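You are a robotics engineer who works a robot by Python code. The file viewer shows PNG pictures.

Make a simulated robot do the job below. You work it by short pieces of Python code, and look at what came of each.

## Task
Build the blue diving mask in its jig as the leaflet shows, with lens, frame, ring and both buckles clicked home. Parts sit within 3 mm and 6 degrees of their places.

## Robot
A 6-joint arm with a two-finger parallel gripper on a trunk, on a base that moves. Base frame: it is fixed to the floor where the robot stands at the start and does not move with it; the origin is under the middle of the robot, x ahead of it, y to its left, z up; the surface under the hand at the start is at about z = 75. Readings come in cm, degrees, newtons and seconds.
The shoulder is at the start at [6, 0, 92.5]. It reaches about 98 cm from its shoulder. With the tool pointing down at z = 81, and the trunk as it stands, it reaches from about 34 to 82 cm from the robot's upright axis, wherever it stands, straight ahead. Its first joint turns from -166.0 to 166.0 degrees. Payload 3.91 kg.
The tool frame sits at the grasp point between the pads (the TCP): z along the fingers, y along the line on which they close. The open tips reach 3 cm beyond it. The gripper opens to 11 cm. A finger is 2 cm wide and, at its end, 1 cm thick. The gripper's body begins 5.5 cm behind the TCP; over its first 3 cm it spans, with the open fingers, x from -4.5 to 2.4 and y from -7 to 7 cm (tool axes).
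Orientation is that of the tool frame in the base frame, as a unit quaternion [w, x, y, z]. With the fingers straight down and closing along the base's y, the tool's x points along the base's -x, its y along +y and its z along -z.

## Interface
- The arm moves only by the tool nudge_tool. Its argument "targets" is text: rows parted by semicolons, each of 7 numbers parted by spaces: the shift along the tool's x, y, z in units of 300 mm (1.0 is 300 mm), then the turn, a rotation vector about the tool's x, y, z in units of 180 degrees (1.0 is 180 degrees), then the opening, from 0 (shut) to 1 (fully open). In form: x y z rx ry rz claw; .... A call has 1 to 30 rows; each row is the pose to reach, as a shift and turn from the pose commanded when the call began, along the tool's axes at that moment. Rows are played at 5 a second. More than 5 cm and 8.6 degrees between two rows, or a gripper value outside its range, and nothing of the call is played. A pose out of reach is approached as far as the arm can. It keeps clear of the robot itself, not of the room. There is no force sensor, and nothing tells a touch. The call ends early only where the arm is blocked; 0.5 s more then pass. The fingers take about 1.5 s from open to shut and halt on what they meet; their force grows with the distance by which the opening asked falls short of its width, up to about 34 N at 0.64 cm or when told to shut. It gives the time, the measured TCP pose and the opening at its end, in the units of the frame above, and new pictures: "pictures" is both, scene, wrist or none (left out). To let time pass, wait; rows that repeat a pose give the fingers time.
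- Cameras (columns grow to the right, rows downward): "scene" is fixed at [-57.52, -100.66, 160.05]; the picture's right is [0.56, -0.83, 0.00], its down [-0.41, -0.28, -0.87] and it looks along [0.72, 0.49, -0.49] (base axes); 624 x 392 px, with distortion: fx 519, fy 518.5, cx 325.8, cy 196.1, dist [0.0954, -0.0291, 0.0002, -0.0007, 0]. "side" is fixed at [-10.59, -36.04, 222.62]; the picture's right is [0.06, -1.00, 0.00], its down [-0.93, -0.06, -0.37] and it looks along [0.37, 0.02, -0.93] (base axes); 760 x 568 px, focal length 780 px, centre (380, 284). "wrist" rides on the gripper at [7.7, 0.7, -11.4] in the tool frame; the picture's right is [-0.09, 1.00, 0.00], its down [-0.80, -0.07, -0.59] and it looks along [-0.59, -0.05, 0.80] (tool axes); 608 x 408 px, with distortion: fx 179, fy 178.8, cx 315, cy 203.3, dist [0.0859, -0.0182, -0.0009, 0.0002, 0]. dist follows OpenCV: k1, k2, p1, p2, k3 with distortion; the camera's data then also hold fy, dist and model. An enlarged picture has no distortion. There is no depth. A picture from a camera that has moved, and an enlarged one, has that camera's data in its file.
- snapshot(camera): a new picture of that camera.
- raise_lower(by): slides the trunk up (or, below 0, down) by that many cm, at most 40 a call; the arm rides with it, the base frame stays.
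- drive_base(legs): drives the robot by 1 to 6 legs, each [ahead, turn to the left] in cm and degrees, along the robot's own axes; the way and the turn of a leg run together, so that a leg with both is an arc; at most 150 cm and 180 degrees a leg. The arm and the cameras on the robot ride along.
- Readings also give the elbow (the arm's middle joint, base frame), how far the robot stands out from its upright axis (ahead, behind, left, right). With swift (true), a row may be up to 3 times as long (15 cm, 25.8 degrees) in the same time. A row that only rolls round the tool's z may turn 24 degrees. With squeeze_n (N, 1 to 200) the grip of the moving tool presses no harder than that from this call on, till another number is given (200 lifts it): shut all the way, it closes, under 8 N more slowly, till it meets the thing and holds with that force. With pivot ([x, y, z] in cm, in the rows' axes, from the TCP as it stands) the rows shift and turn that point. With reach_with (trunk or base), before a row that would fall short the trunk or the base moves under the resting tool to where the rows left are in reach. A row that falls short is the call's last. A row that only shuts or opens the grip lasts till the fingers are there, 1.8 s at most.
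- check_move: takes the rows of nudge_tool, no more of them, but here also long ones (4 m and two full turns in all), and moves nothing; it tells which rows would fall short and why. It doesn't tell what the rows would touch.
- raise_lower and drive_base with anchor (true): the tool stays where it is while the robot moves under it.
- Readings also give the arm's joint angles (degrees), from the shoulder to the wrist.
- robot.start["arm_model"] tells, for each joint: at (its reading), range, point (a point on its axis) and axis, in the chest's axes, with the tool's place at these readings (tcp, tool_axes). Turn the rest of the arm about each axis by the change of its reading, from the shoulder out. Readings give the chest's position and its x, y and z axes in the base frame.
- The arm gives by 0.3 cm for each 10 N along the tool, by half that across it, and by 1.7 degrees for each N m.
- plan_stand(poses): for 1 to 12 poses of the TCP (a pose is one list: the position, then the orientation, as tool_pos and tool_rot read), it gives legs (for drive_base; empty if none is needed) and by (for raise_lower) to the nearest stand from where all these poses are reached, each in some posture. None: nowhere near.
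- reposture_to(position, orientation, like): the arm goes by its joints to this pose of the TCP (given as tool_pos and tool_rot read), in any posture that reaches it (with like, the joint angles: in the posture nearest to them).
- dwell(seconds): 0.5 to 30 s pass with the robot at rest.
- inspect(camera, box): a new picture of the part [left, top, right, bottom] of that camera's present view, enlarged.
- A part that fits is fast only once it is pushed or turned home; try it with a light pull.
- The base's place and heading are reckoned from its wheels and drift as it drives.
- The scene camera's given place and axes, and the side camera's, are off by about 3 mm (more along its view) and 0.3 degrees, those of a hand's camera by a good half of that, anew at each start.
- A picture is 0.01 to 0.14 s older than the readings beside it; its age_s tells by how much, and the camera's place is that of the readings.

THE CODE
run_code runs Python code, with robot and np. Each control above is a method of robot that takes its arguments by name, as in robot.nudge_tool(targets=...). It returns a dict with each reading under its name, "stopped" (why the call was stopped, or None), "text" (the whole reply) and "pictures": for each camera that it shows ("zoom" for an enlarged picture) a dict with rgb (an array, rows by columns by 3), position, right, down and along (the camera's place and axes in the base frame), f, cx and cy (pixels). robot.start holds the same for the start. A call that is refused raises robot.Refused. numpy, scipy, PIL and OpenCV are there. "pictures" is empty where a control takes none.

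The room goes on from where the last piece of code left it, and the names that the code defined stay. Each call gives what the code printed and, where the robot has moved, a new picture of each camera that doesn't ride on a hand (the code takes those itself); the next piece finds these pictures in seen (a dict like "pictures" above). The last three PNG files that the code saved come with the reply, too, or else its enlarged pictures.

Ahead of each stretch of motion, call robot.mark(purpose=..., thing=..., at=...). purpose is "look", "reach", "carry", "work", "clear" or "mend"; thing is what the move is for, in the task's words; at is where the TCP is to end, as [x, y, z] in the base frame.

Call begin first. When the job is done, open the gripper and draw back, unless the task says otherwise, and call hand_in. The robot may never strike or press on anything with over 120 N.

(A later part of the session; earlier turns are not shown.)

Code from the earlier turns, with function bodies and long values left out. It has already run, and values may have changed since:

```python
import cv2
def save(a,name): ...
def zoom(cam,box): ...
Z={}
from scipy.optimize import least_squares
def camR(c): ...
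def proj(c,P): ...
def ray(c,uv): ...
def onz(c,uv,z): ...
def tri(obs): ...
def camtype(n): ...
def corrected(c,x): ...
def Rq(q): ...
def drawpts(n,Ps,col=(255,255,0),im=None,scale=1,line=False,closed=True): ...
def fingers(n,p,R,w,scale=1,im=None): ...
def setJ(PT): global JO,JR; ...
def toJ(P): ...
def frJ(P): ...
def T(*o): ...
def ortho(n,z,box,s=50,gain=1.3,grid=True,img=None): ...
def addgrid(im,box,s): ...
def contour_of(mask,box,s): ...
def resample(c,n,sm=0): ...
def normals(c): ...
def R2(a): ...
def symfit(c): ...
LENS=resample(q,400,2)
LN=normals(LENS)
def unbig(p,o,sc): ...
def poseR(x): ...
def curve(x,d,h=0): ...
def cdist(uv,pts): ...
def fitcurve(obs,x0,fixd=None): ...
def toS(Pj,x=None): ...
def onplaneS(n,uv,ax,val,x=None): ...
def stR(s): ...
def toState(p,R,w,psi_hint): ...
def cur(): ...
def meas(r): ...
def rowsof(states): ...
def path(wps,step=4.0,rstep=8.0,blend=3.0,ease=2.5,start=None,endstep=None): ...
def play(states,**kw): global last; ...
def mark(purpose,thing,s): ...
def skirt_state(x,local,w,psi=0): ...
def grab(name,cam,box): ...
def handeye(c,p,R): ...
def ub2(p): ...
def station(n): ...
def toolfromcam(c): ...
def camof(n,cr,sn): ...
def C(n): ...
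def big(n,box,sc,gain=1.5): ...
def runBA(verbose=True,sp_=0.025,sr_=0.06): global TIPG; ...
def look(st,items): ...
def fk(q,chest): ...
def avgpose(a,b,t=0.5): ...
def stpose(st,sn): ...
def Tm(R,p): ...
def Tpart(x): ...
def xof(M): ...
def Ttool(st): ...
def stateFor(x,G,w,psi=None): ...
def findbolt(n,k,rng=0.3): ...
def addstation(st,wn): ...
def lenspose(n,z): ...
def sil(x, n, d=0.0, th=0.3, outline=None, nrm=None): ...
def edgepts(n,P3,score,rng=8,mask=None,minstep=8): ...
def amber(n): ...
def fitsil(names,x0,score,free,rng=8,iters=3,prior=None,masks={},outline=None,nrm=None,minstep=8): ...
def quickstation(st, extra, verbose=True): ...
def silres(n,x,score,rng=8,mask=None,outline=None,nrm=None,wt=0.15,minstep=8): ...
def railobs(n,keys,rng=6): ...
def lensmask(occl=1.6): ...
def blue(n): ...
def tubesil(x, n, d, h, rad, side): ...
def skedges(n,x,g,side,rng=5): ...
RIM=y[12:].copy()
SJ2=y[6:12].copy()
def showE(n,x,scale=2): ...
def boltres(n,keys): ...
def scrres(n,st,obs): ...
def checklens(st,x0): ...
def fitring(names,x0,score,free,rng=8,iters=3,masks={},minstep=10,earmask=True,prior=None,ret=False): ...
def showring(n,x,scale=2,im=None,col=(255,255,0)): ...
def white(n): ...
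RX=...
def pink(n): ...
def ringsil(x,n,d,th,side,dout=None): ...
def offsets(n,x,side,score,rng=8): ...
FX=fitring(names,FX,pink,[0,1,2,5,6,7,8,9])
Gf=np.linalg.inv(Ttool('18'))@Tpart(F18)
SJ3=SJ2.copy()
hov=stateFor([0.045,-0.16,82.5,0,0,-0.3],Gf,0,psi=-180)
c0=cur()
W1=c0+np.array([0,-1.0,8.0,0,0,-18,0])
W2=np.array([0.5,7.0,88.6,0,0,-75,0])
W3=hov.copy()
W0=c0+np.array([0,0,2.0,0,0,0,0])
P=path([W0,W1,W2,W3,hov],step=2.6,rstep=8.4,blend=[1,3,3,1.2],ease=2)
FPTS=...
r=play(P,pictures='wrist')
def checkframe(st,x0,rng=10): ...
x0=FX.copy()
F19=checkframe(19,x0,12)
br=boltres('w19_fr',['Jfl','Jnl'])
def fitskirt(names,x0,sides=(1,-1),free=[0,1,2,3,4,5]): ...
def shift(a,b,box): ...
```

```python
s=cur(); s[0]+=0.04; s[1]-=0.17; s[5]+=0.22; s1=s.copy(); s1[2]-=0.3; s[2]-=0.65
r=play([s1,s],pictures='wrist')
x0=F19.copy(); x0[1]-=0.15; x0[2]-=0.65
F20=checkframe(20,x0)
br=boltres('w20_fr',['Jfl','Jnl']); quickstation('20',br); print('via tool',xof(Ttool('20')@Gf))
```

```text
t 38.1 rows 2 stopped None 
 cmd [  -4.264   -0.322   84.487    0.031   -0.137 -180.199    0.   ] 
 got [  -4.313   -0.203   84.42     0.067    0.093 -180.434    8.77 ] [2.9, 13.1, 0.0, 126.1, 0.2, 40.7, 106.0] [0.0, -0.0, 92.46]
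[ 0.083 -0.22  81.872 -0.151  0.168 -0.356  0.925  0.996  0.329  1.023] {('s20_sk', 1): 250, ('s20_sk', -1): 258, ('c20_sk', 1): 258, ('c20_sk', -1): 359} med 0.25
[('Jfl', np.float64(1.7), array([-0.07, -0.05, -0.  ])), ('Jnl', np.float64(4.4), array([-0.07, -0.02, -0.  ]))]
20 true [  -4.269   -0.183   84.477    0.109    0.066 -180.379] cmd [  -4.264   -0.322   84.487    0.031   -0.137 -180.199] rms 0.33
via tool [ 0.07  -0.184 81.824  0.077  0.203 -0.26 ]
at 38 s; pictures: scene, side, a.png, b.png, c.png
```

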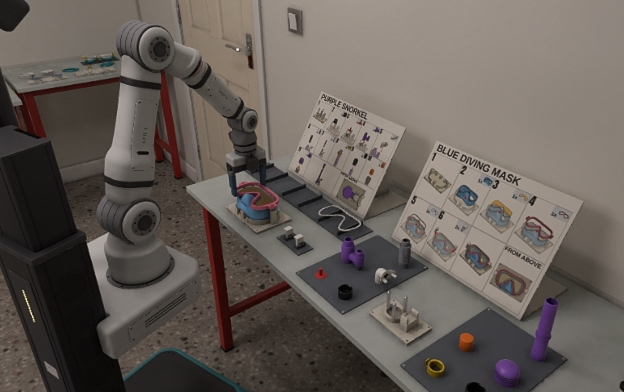

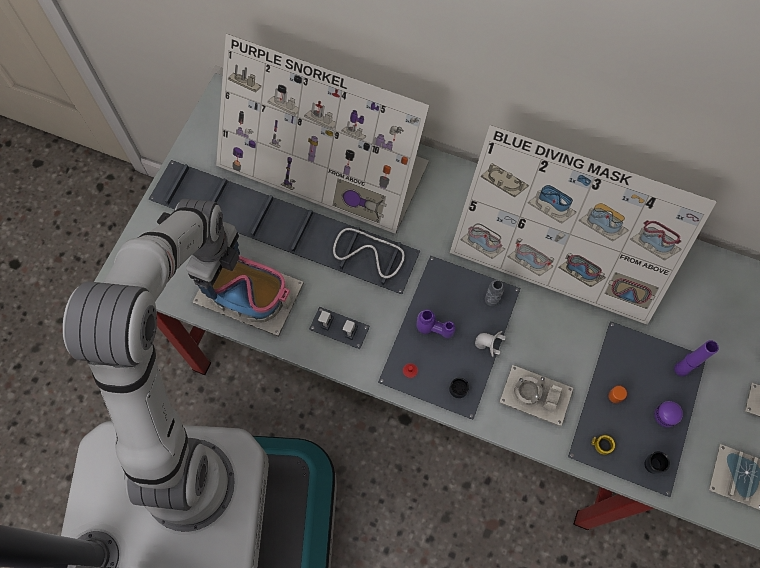

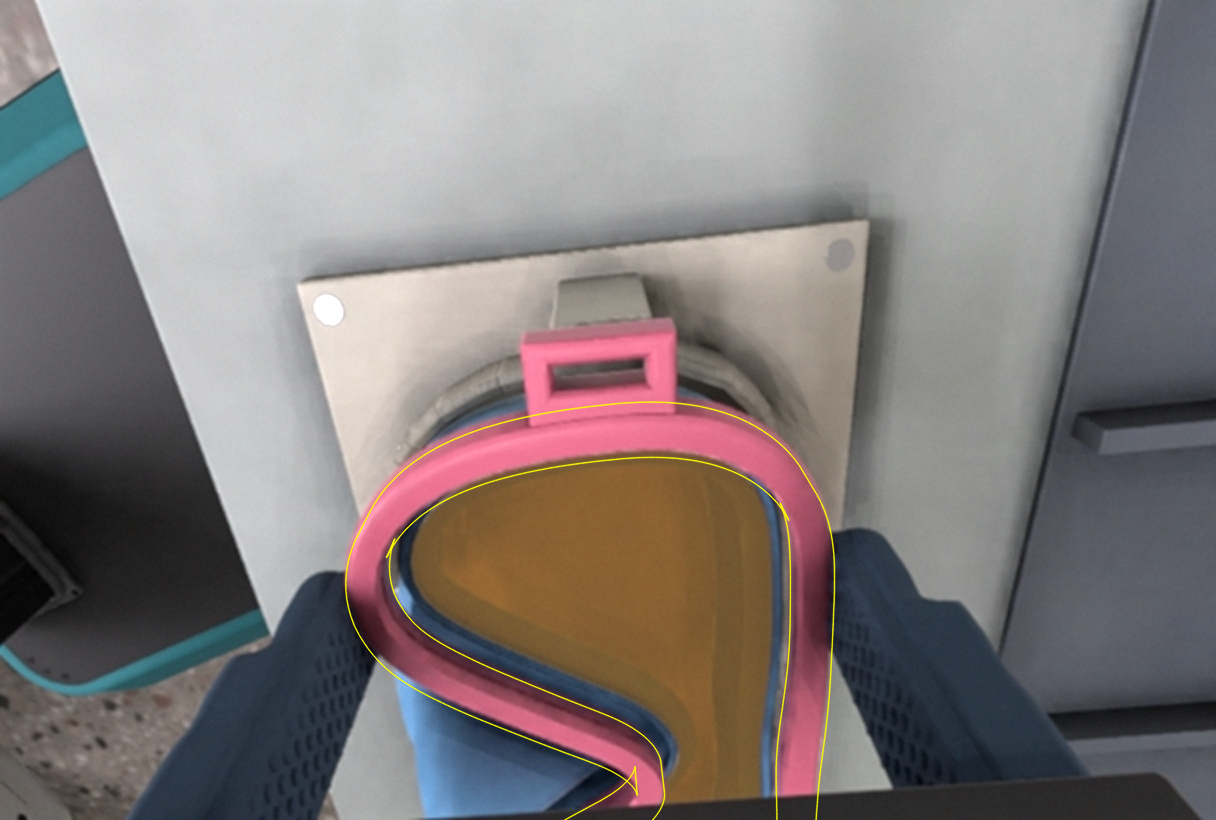

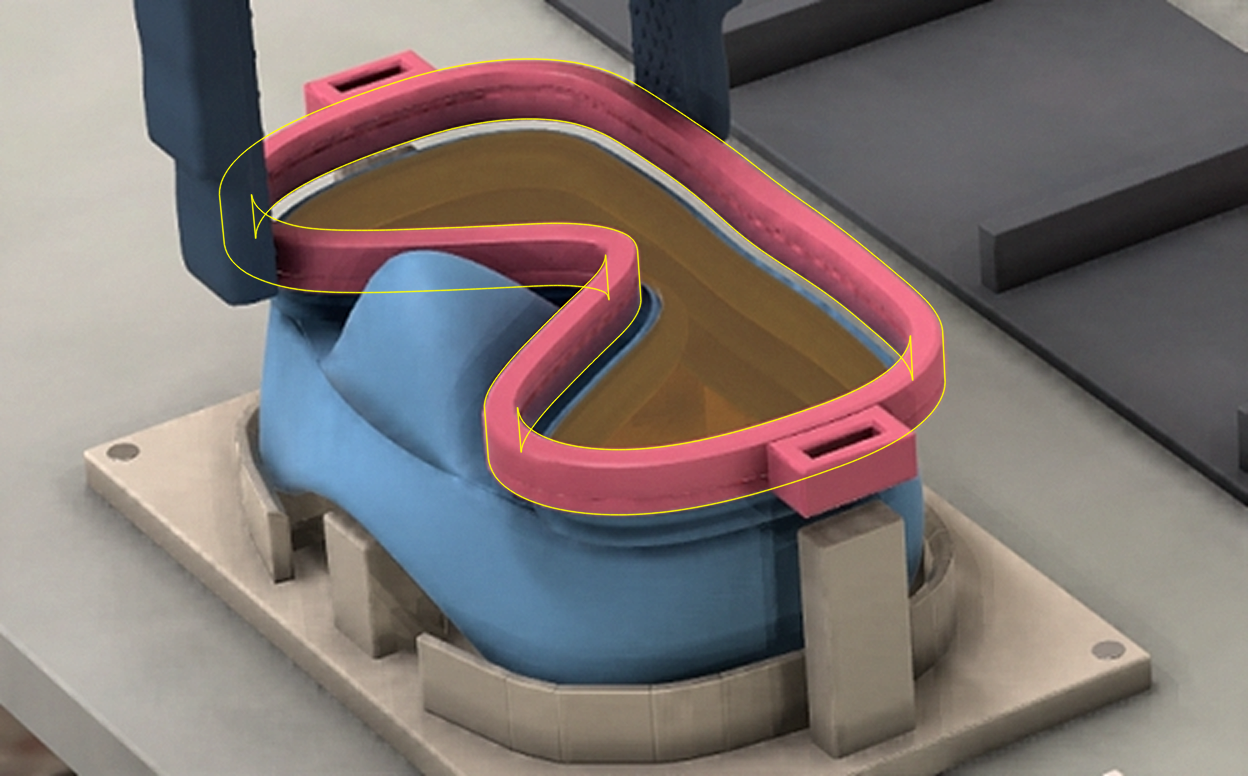

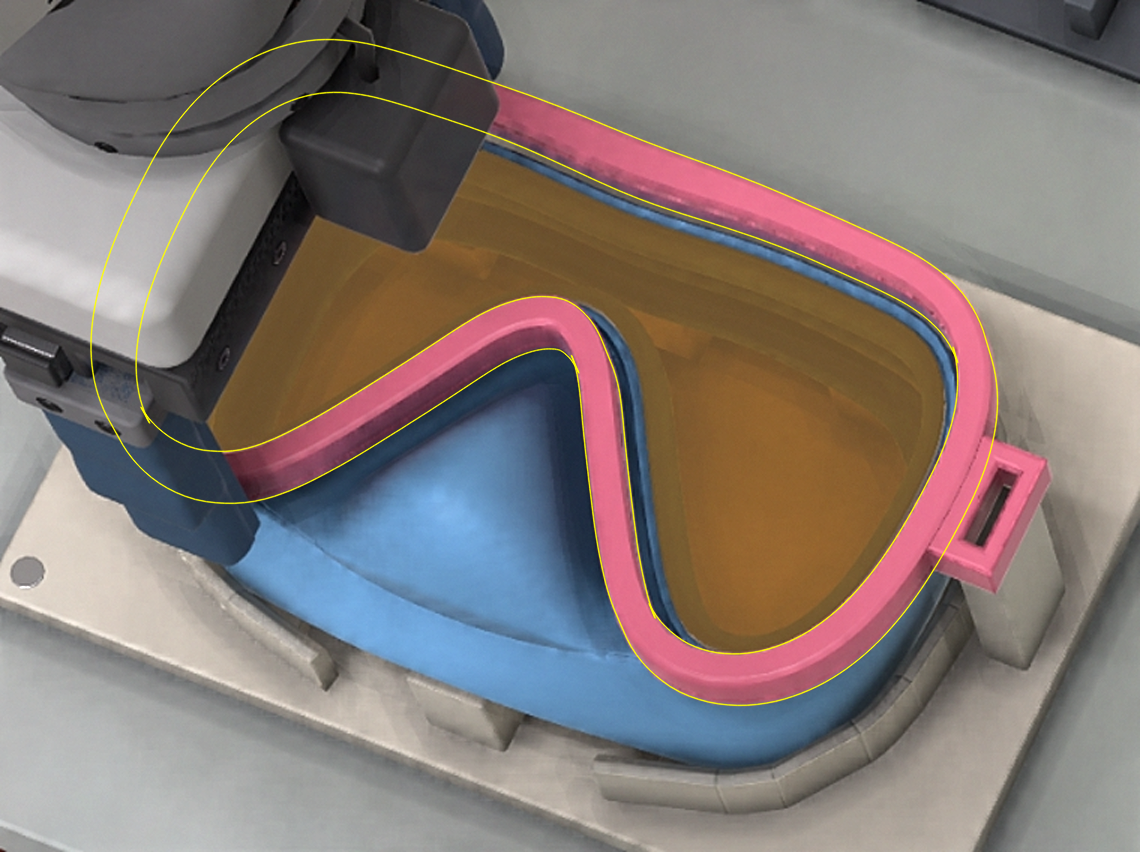

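```python
s=cur(); s[5]+=0.2; s[1]+=0.005; rows=[]
for dz in (0.2,0.45,0.68):
    t=s.copy(); t[2]-=dz; rows.append(t)
r=play(rows,pictures='wrist')
x0=F20.copy(); x0[2]-=0.65
F21=checkframe(21,x0)
br=boltres('w21_fr',['Jfl','Jnl']); quickstation('21',br); print('via tool',xof(Ttool('21')@Gf))
```

```text
t 39.0 rows 3 stopped None 
 cmd [  -4.264   -0.317   83.807    0.031   -0.137 -179.999    0.   ] 
 got [  -4.401   -0.223   83.74    -0.093    0.067 -180.114    8.77 ] [2.7, 13.9, 0.0, 126.5, 0.1, 39.5, 105.7] [0.0, -0.0, 92.46]
[ 0.007 -0.2   81.118 -0.305  0.016  0.079  0.925  0.996  0.329  1.023] {('s21_sk', 1): 248, ('s21_sk', -1): 283, ('c21_sk', 1): 244, ('c21_sk', -1): 136} med 0.5
[('Jfl', np.float64(1.5), array([-0.08, -0.08, -0.  ])), ('Jnl', np.float64(4.2), array([-0.09, -0.08, -0.  ]))]
21 true [  -4.335   -0.21    83.738   -0.005    0.094 -179.944] cmd [  -4.264   -0.317   83.807    0.031   -0.137 -179.999] rms 0.46
via tool [ 0.003 -0.183 81.083 -0.037  0.232  0.175]
at 39 s; pictures: scene, side, a.png, b.png, c.png
```

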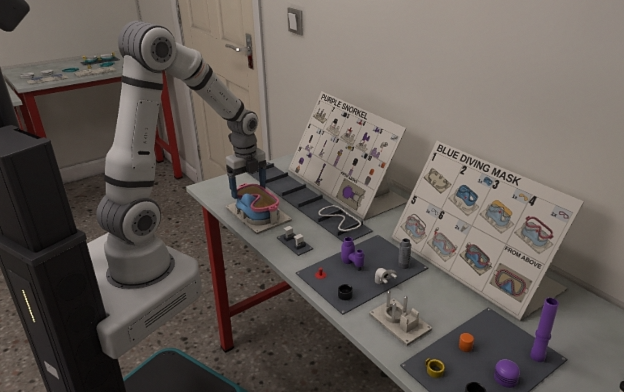

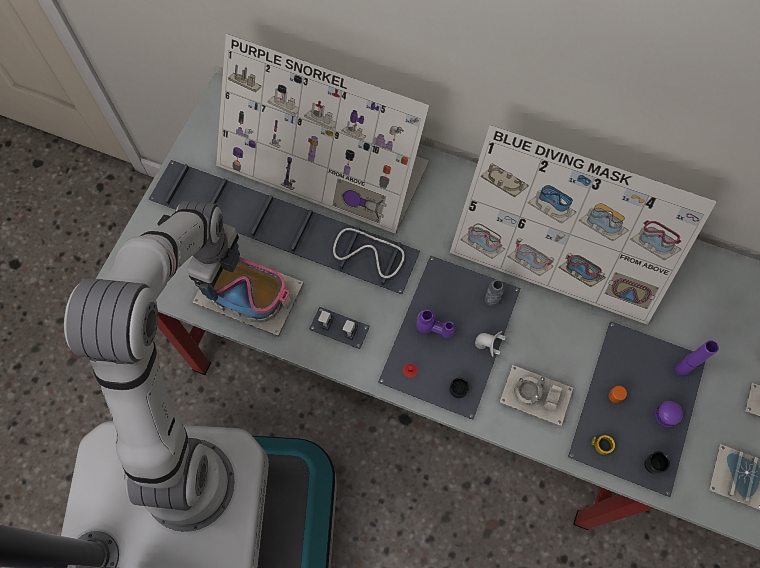

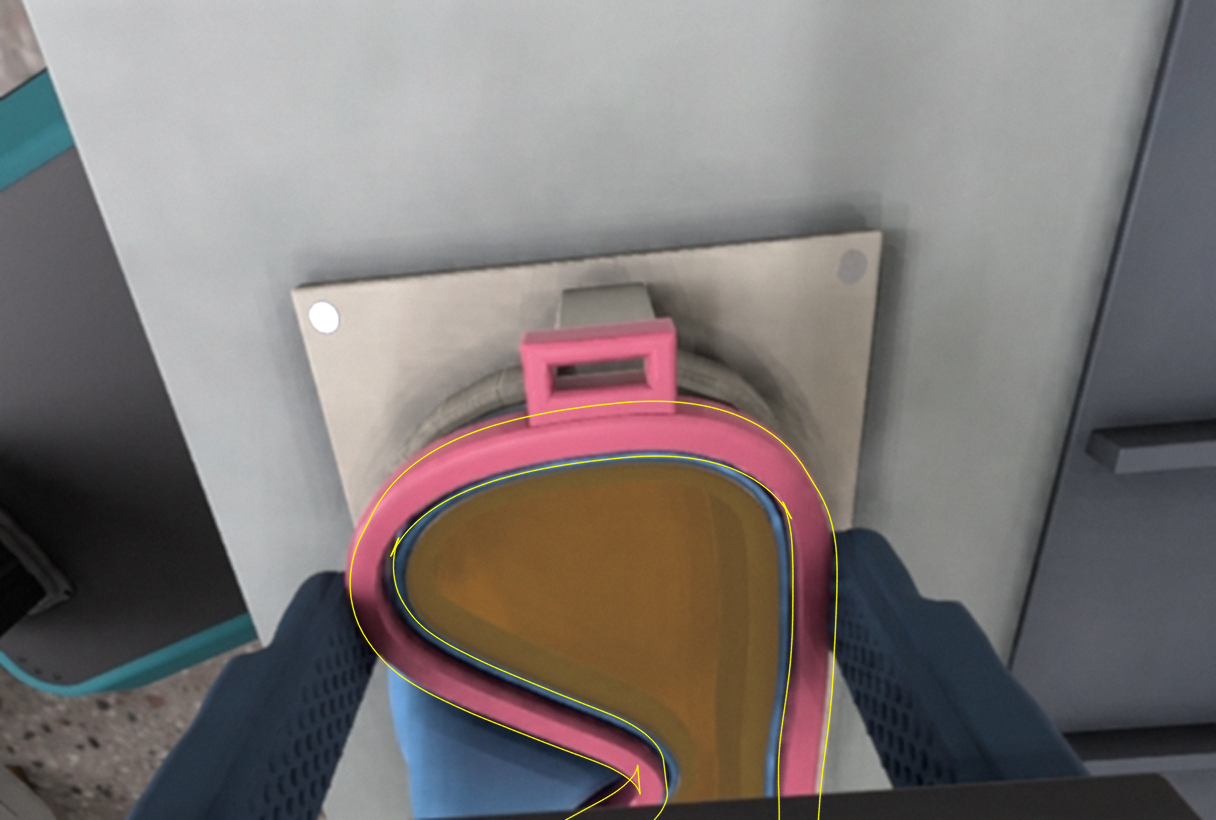

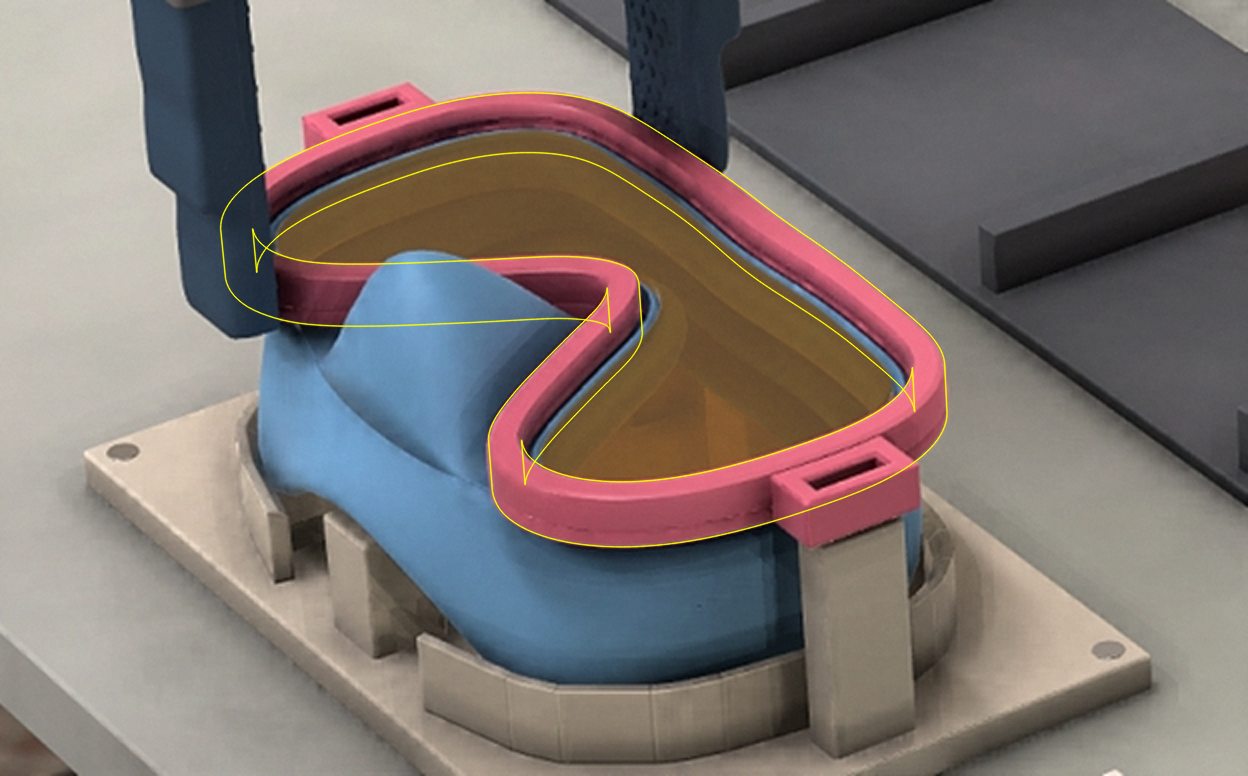

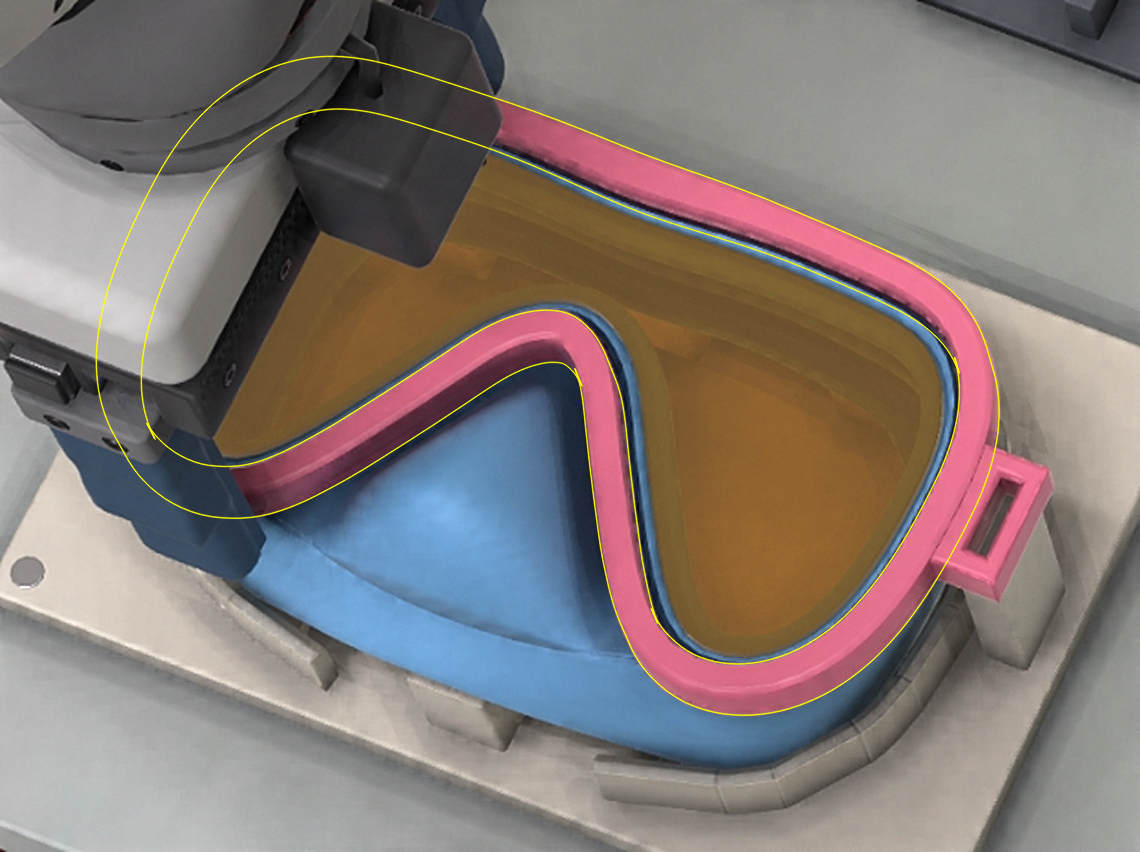

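```python
s=cur(); rows=[]
for dz in (0.25,0.5,0.75,0.95):
    t=s.copy(); t[2]-=dz; rows.append(t)
mark('work','frame',s-np.array([0,0,0.25,0,0,0,0]))
r=play(rows,pictures='wrist')
x0=F21.copy(); x0[2]-=0.15
F22=checkframe(22,x0)
def sh(a,b,box,sc):
    A=pink(a)[box[1]:box[3],box[0]:box[2]].astype(np.float32);B=pink(b)[box[1]:box[3],box[0]:box[2]].astype(np.float32)
    M=np.eye(2,3,dtype=np.float32); cc,M=cv2.findTransformECC(A,B,M,cv2.MOTION_TRANSLATION); return (M[:,2]/sc).round(3),round(cc,3)
sc=Z['c22_sk']['f']/166*0.87
def ears(a,b): print('L ear',sh(a,b,(145,35,215,66),sc),'R ear',sh(a,b,(395,222,465,262),sc),'apex',sh(a,b,(280,120,330,148),sc))
ears('c21_sk','c22_sk')
```

```text
t 40.0 rows 4 stopped None 
 cmd [  -4.264   -0.317   82.857    0.031   -0.137 -179.999    0.   ] 
 got [  -4.439   -0.235   83.67     0.267    0.372 -179.862    8.8  ] [2.9, 14.2, 0.0, 126.7, 0.4, 38.8, 105.3] [-0.08, -0.02, 92.51]
[ 0.007 -0.176 80.975 -0.232 -0.311  0.01   0.925  0.996  0.329  1.023] {('s22_sk', 1): 249, ('s22_sk', -1): 266, ('c22_sk', 1): 240, ('c22_sk', -1): 131} med 0.48
L ear (array([0.049, 0.182], dtype=float32), 0.999) R ear (array([0.027, 0.09 ], dtype=float32), 0.998) apex (array([0.03 , 0.135], dtype=float32), 0.996)
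at 40 s; pictures: scene, side, a.png, b.png, c.png
```

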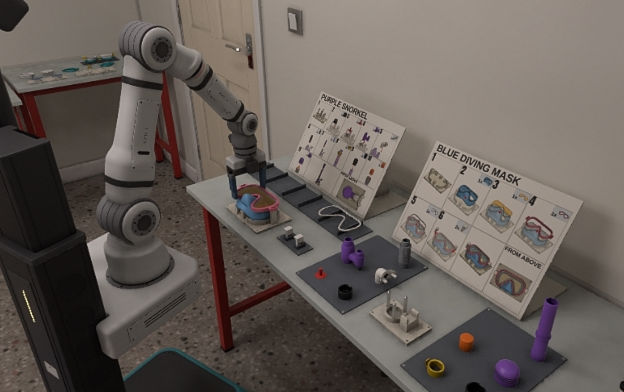

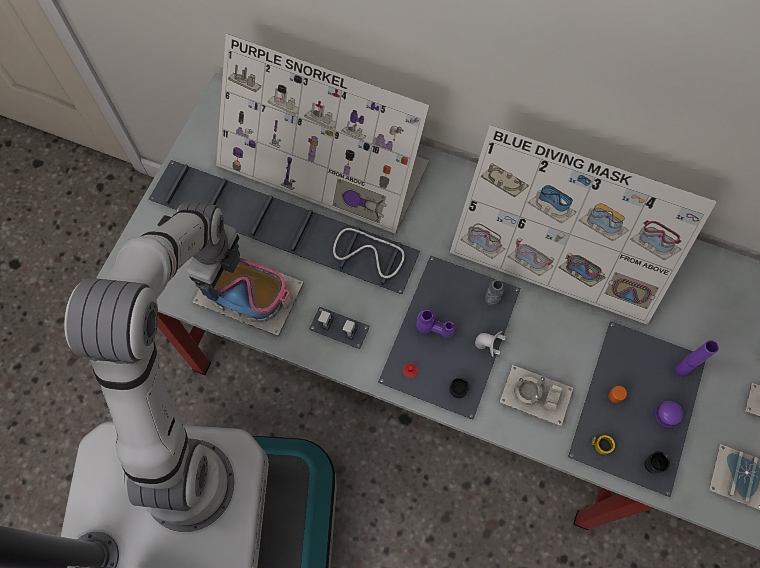

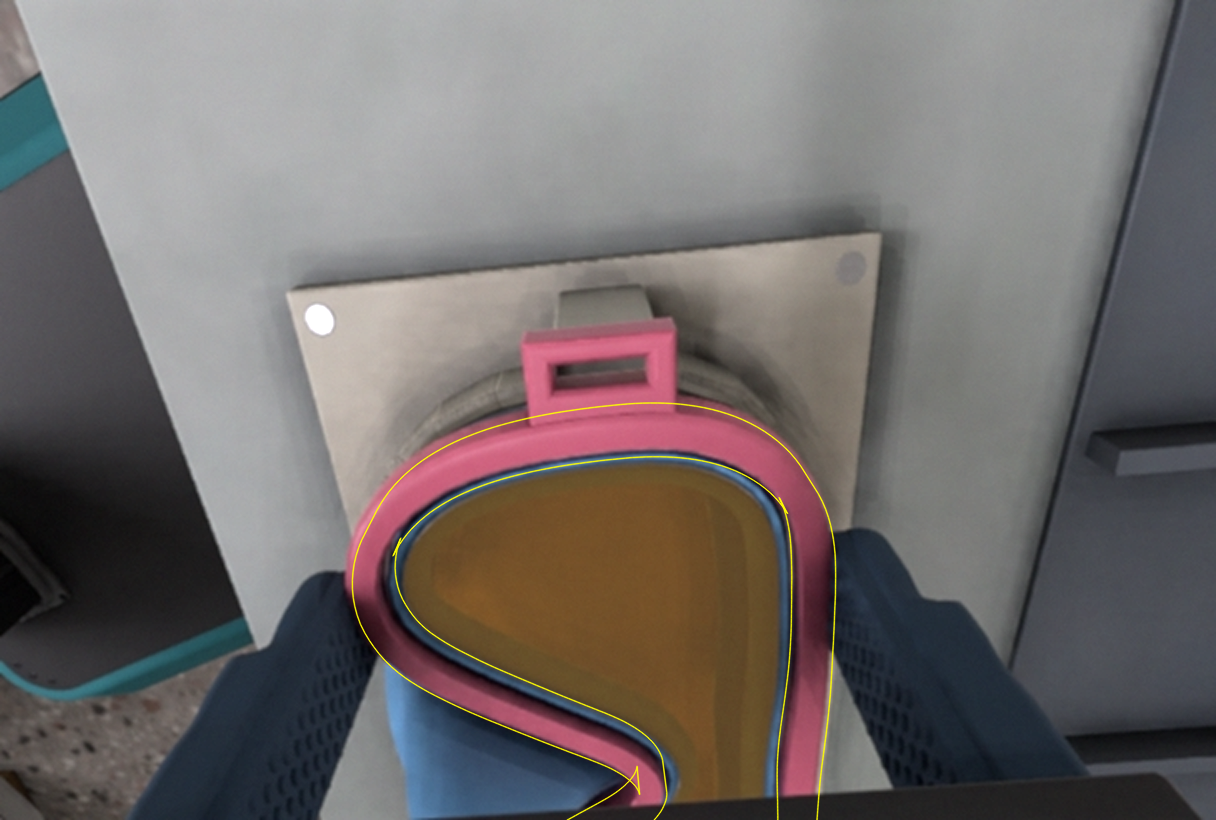

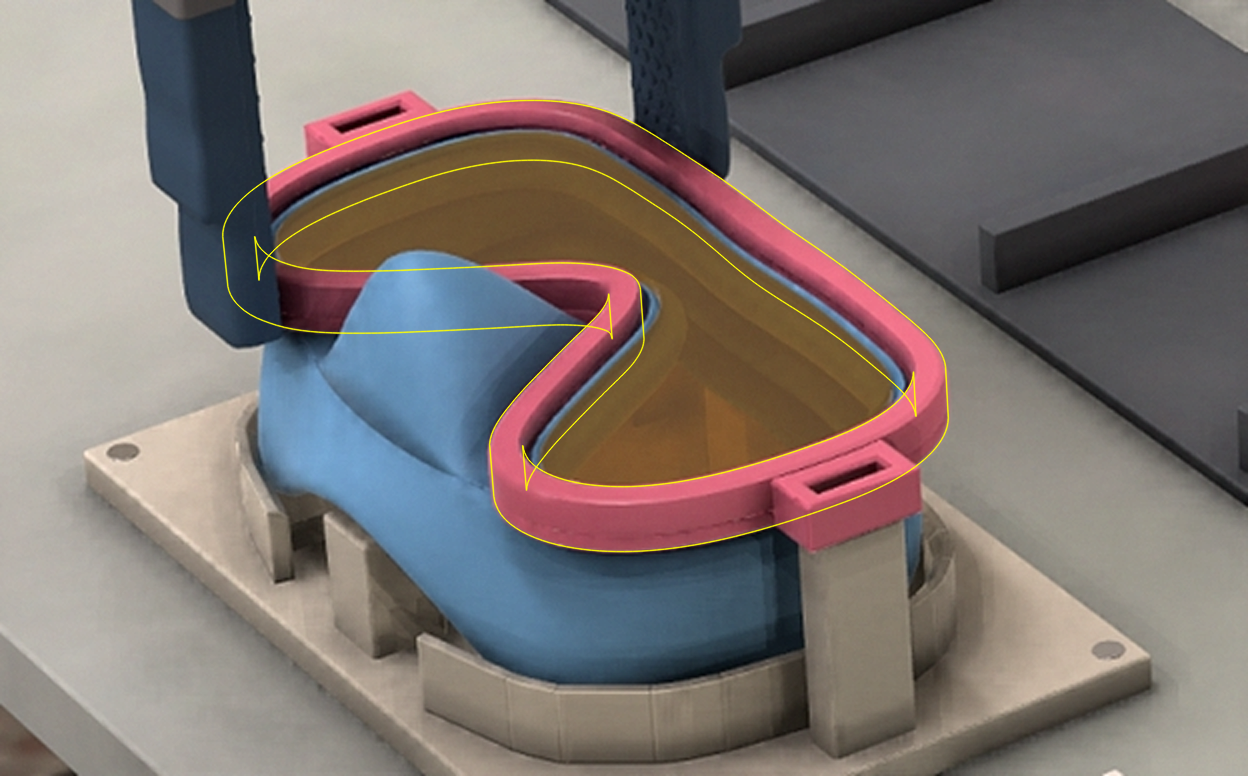

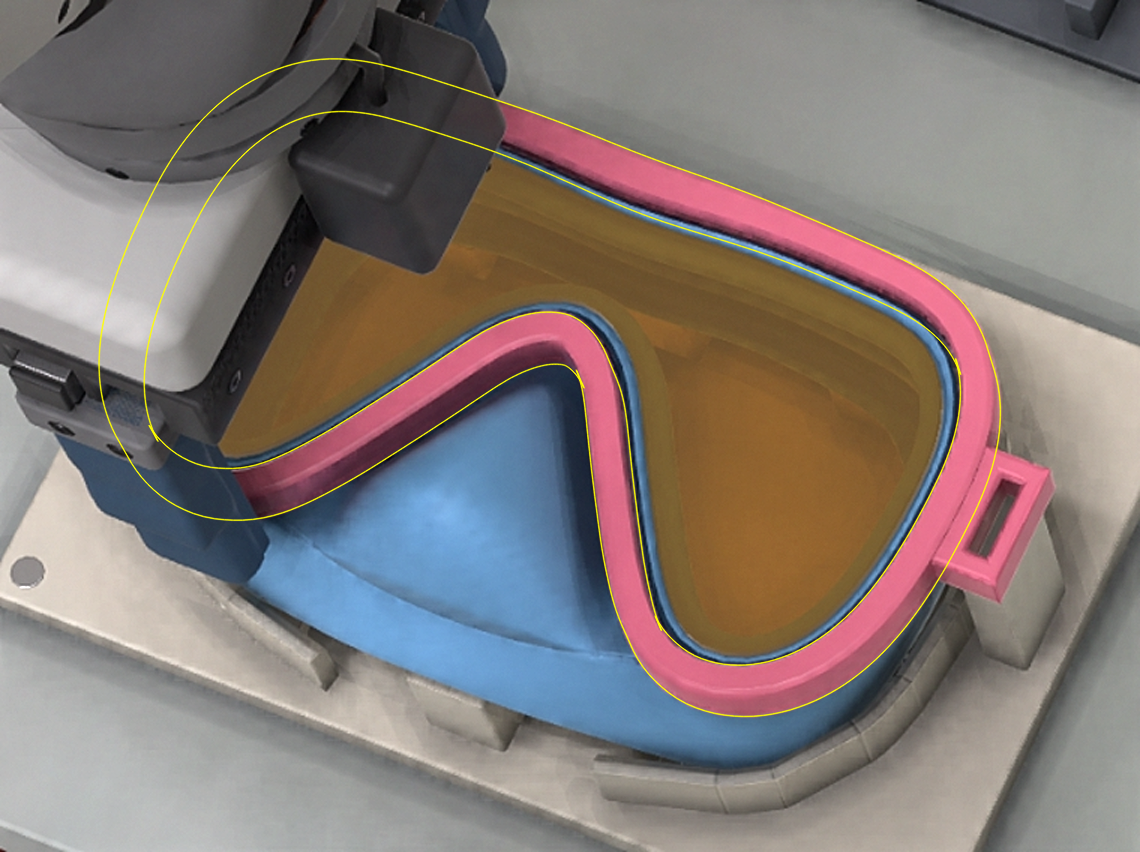

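```python
s=cur(); s1=s.copy(); s1[2]=83.55; s[2]=83.98
mark('work','frame',s)
r=play([s1,s],pictures='wrist')
x0=F22.copy(); x0[2]+=0.3
F23=checkframe(23,x0)
ears('c22_sk','c23_sk')
def shb(a,b,box,sc):
    A=blue(a)[box[1]:box[3],box[0]:box[2]].astype(np.float32);B=blue(b)[box[1]:box[3],box[0]:box[2]].astype(np.float32)
    M=np.eye(2,3,dtype=np.float32); cc,M=cv2.findTransformECC(A,B,M,cv2.MOTION_TRANSLATION); return (M[:,2]/sc).round(3),round(cc,3)
print('skirt edge',shb('c22_sk','c23_sk',(165,250,215,300),sc))
save(np.hstack([big('c22_sk',(100,60,480,380),1.6,1.6),big('c23_sk',(100,60,480,380),1.6,1.6)]),'b.png')
```

```text
t 40.8 rows 2 stopped None 
 cmd [  -4.264   -0.317   83.98     0.031   -0.137 -179.999    0.   ] 
 got [  -4.272   -0.169   83.96     0.134    0.186 -179.861    8.79 ] [2.9, 13.6, 0.0, 126.6, 0.3, 39.5, 105.2] [-0.04, -0.05, 92.44]
[ 0.071 -0.176 81.252 -0.354  0.76  -0.058  0.925  0.996  0.329  1.023] {('s23_sk', 1): 248, ('s23_sk', -1): 268, ('c23_sk', 1): 242, ('c23_sk', -1): 132} med 0.26
L ear (array([ 0.013, -0.425], dtype=float32), 0.996) R ear (array([ 0.022, -0.08 ], dtype=float32), 0.995) apex (array([ 0.026, -0.265], dtype=float32), 0.999)
skirt edge (array([0.273, 0.043], dtype=float32), 0.995)
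at 41 s; pictures: scene, side, a.png, c.png, b.png
```

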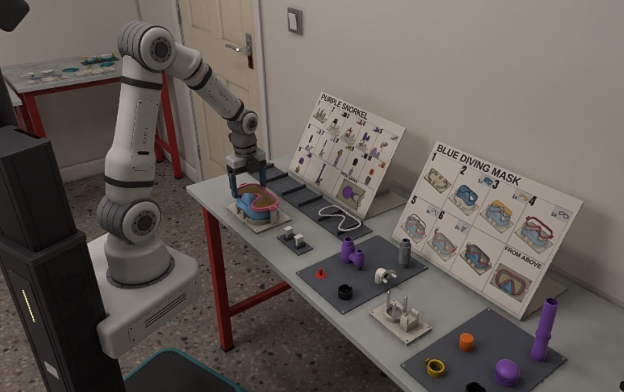

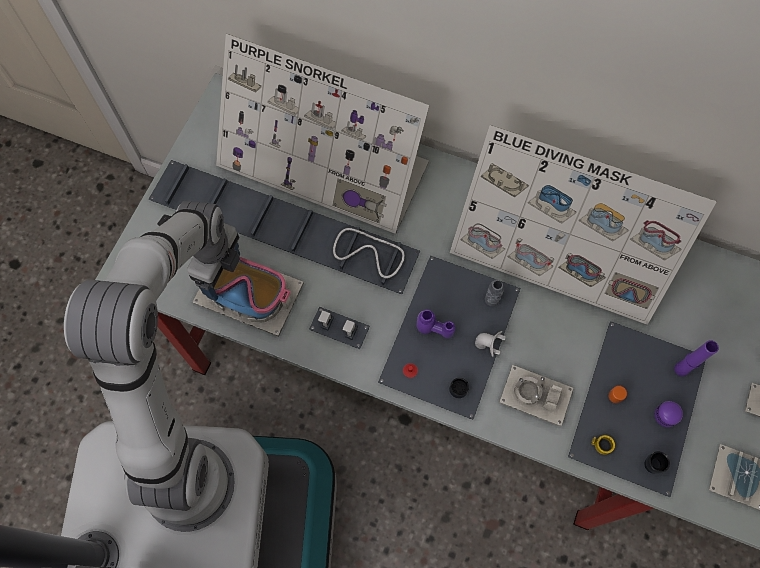

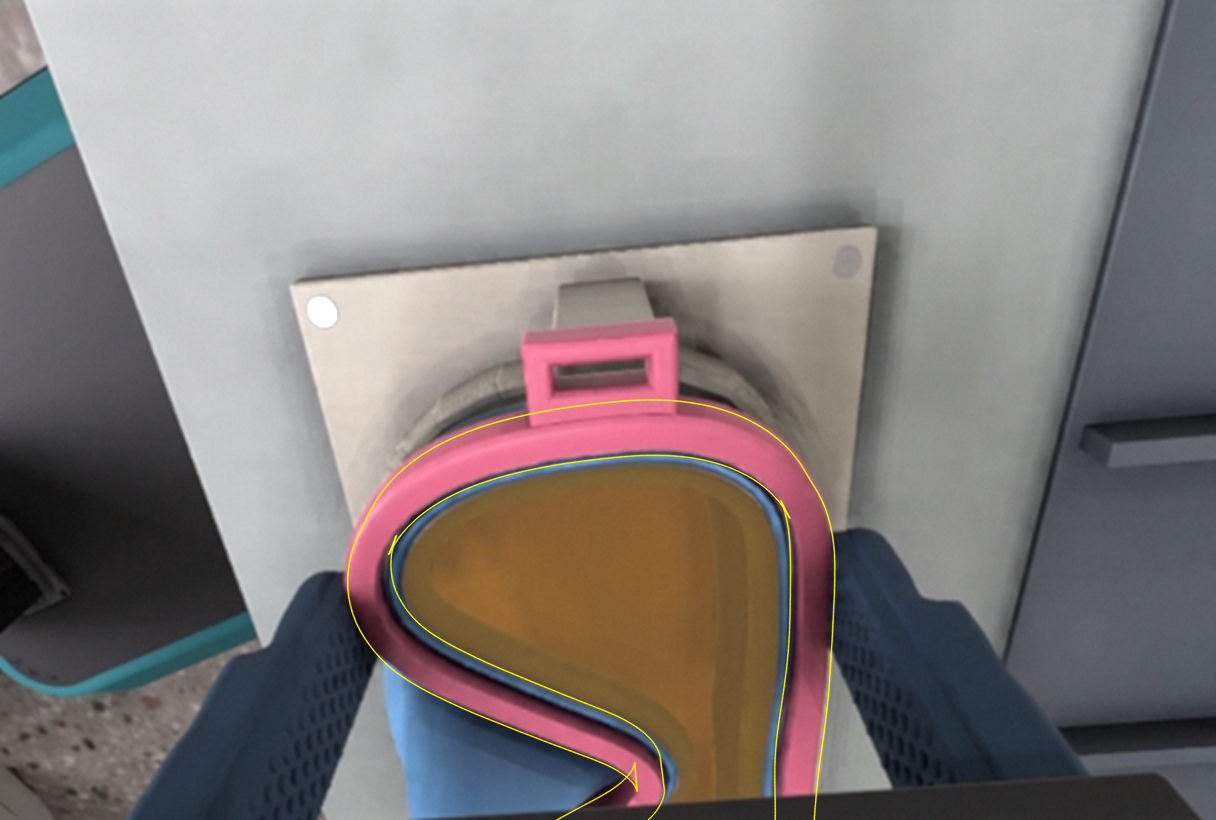

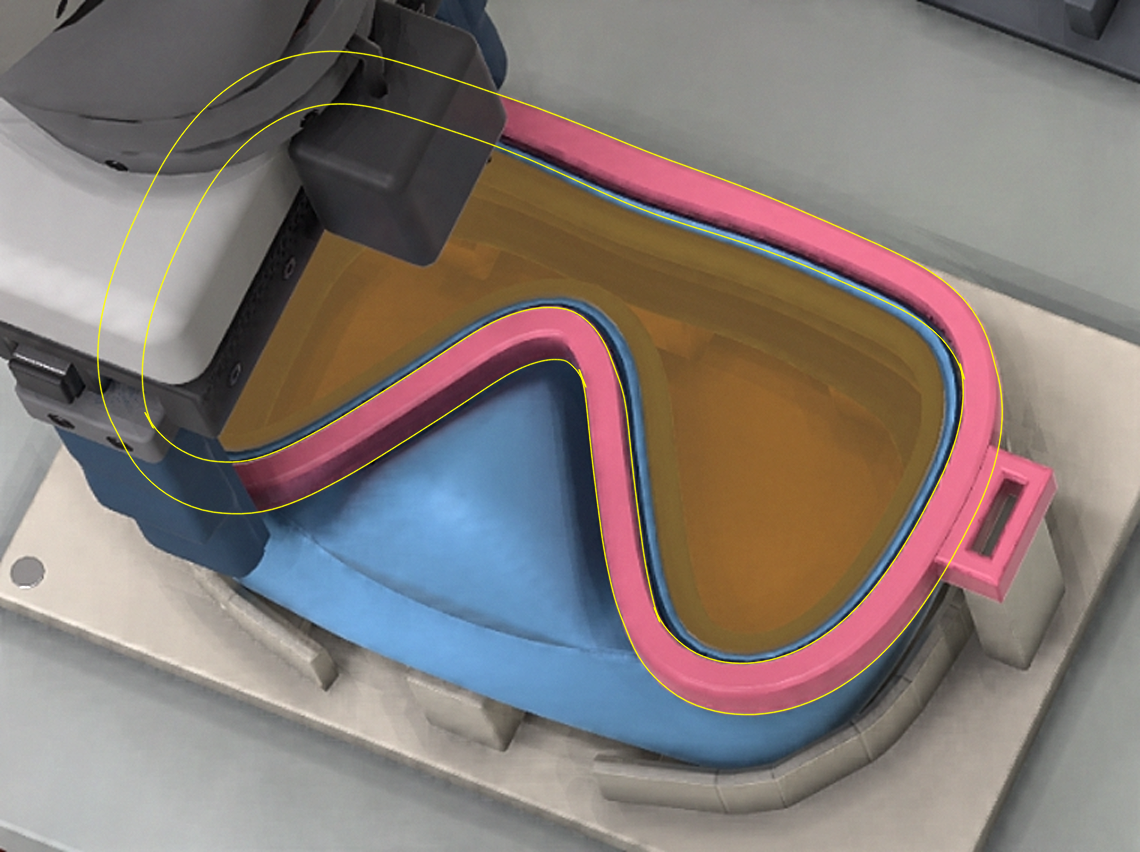

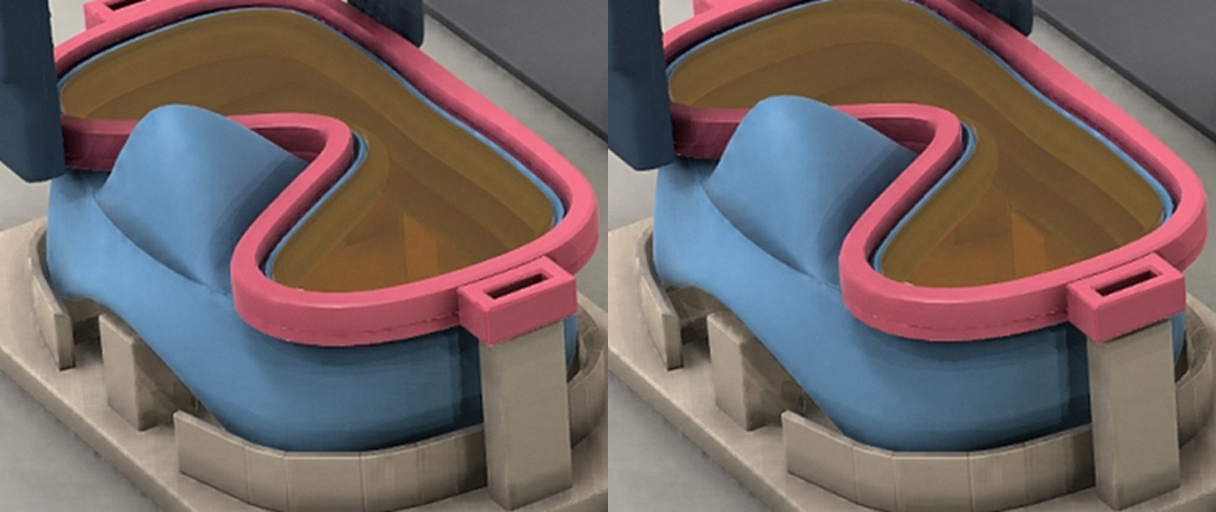

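```python
s=cur(); s[2]=83.4; s[0]+=0.02
mark('work','frame',s)
r=play([s])
s=cur(); s[6]=10.2; s[2]=83.6
mark('clear','frame',np.r_[s[:2],88])
r=play([s],squeeze_n=200)
def local(x,p): return x[:3]+poseR(x)@np.array(p,float)
gr=np.r_[local(RX,(0,2.47,0))[:2],81.3,0,0,-180+RX[5],3.9]
up=s.copy(); up[2]=88.6; ov=gr.copy(); ov[2]=87.5; ov[6]=4.5
P=path([up,ov,gr],step=4.0,blend=[1.6,4]); print(P[:,[0,1,2,6]])
mark('reach','ring',gr-np.array([0,0,1.4,0,0,0,0]))
r=play(P,pictures='wrist')
look(24,[('ring','wrist',[225,50,405,225]),('ring','scene',[308,195,372,240]),('ring','side',[320,212,416,290]),('sk','scene',[228,178,290,226]),('sk','side',[195,248,297,326])])
addstation('24','w24_ring')
save(big('w24_ring',(0,0,608,410),2,1.4),'a.png');save(big('c24_sk',(0,0,624,388),2,1.6),'b.png');save(big('s24_sk',(0,0,760,568),1.5,1.6),'c.png')
```

```text
t 41.2 rows 1 stopped None 
 cmd [  -4.244   -0.317   83.4      0.031   -0.137 -179.999    0.   ] 
 got [  -4.351   -0.311   83.57     0.16     0.027 -179.701    8.79 ] [2.7, 14.0, 0.0, 126.8, -0.2, 38.9, 105.8] [-0.04, -0.04, 92.47]
t 42.0 rows 1 stopped None 
 cmd [  -4.244   -0.317   83.6      0.031   -0.137 -179.999   10.2  ] 
 got [  -4.363   -0.305   83.54     0.146   -0.387 -179.86    10.18 ] [2.5, 14.2, 0.0, 126.5, -0.6, 39.3, 106.3] [-0.04, -0.05, 92.45]
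[[-4.244 -0.317 84.351 10.2  ]
 [-4.244 -0.317 86.602 10.2  ]
 [-2.397  1.187 88.514  9.757]
 [ 0.512  3.555 88.38   9.059]
 [ 3.42   5.923 88.245  8.361]
 [ 6.329  8.29  88.11   7.663]
 [ 9.238 10.658 87.976  6.965]
 [12.146 13.026 87.841  6.268]
 [15.055 15.394 87.706  5.57 ]
 [17.925 17.731 87.25   4.85 ]
 [19.48  18.996 84.301  4.199]
 [19.514 19.024 82.051  3.973]
 [19.514 19.024 81.3    3.9  ]]
t 45.3 rows 13 stopped None 
 cmd [  19.514   19.024   81.3      0.       0.    -181.598    3.9  ] 
 got [  19.625   19.19    81.19     0.16     0.024 -181.513    3.87 ] [31.3, 38.2, 0.0, 90.1, 0.1, 51.6, 78.7] [-0.02, -0.06, 92.45]
at 45 s; pictures: scene, side, a.png, b.png, c.png
```

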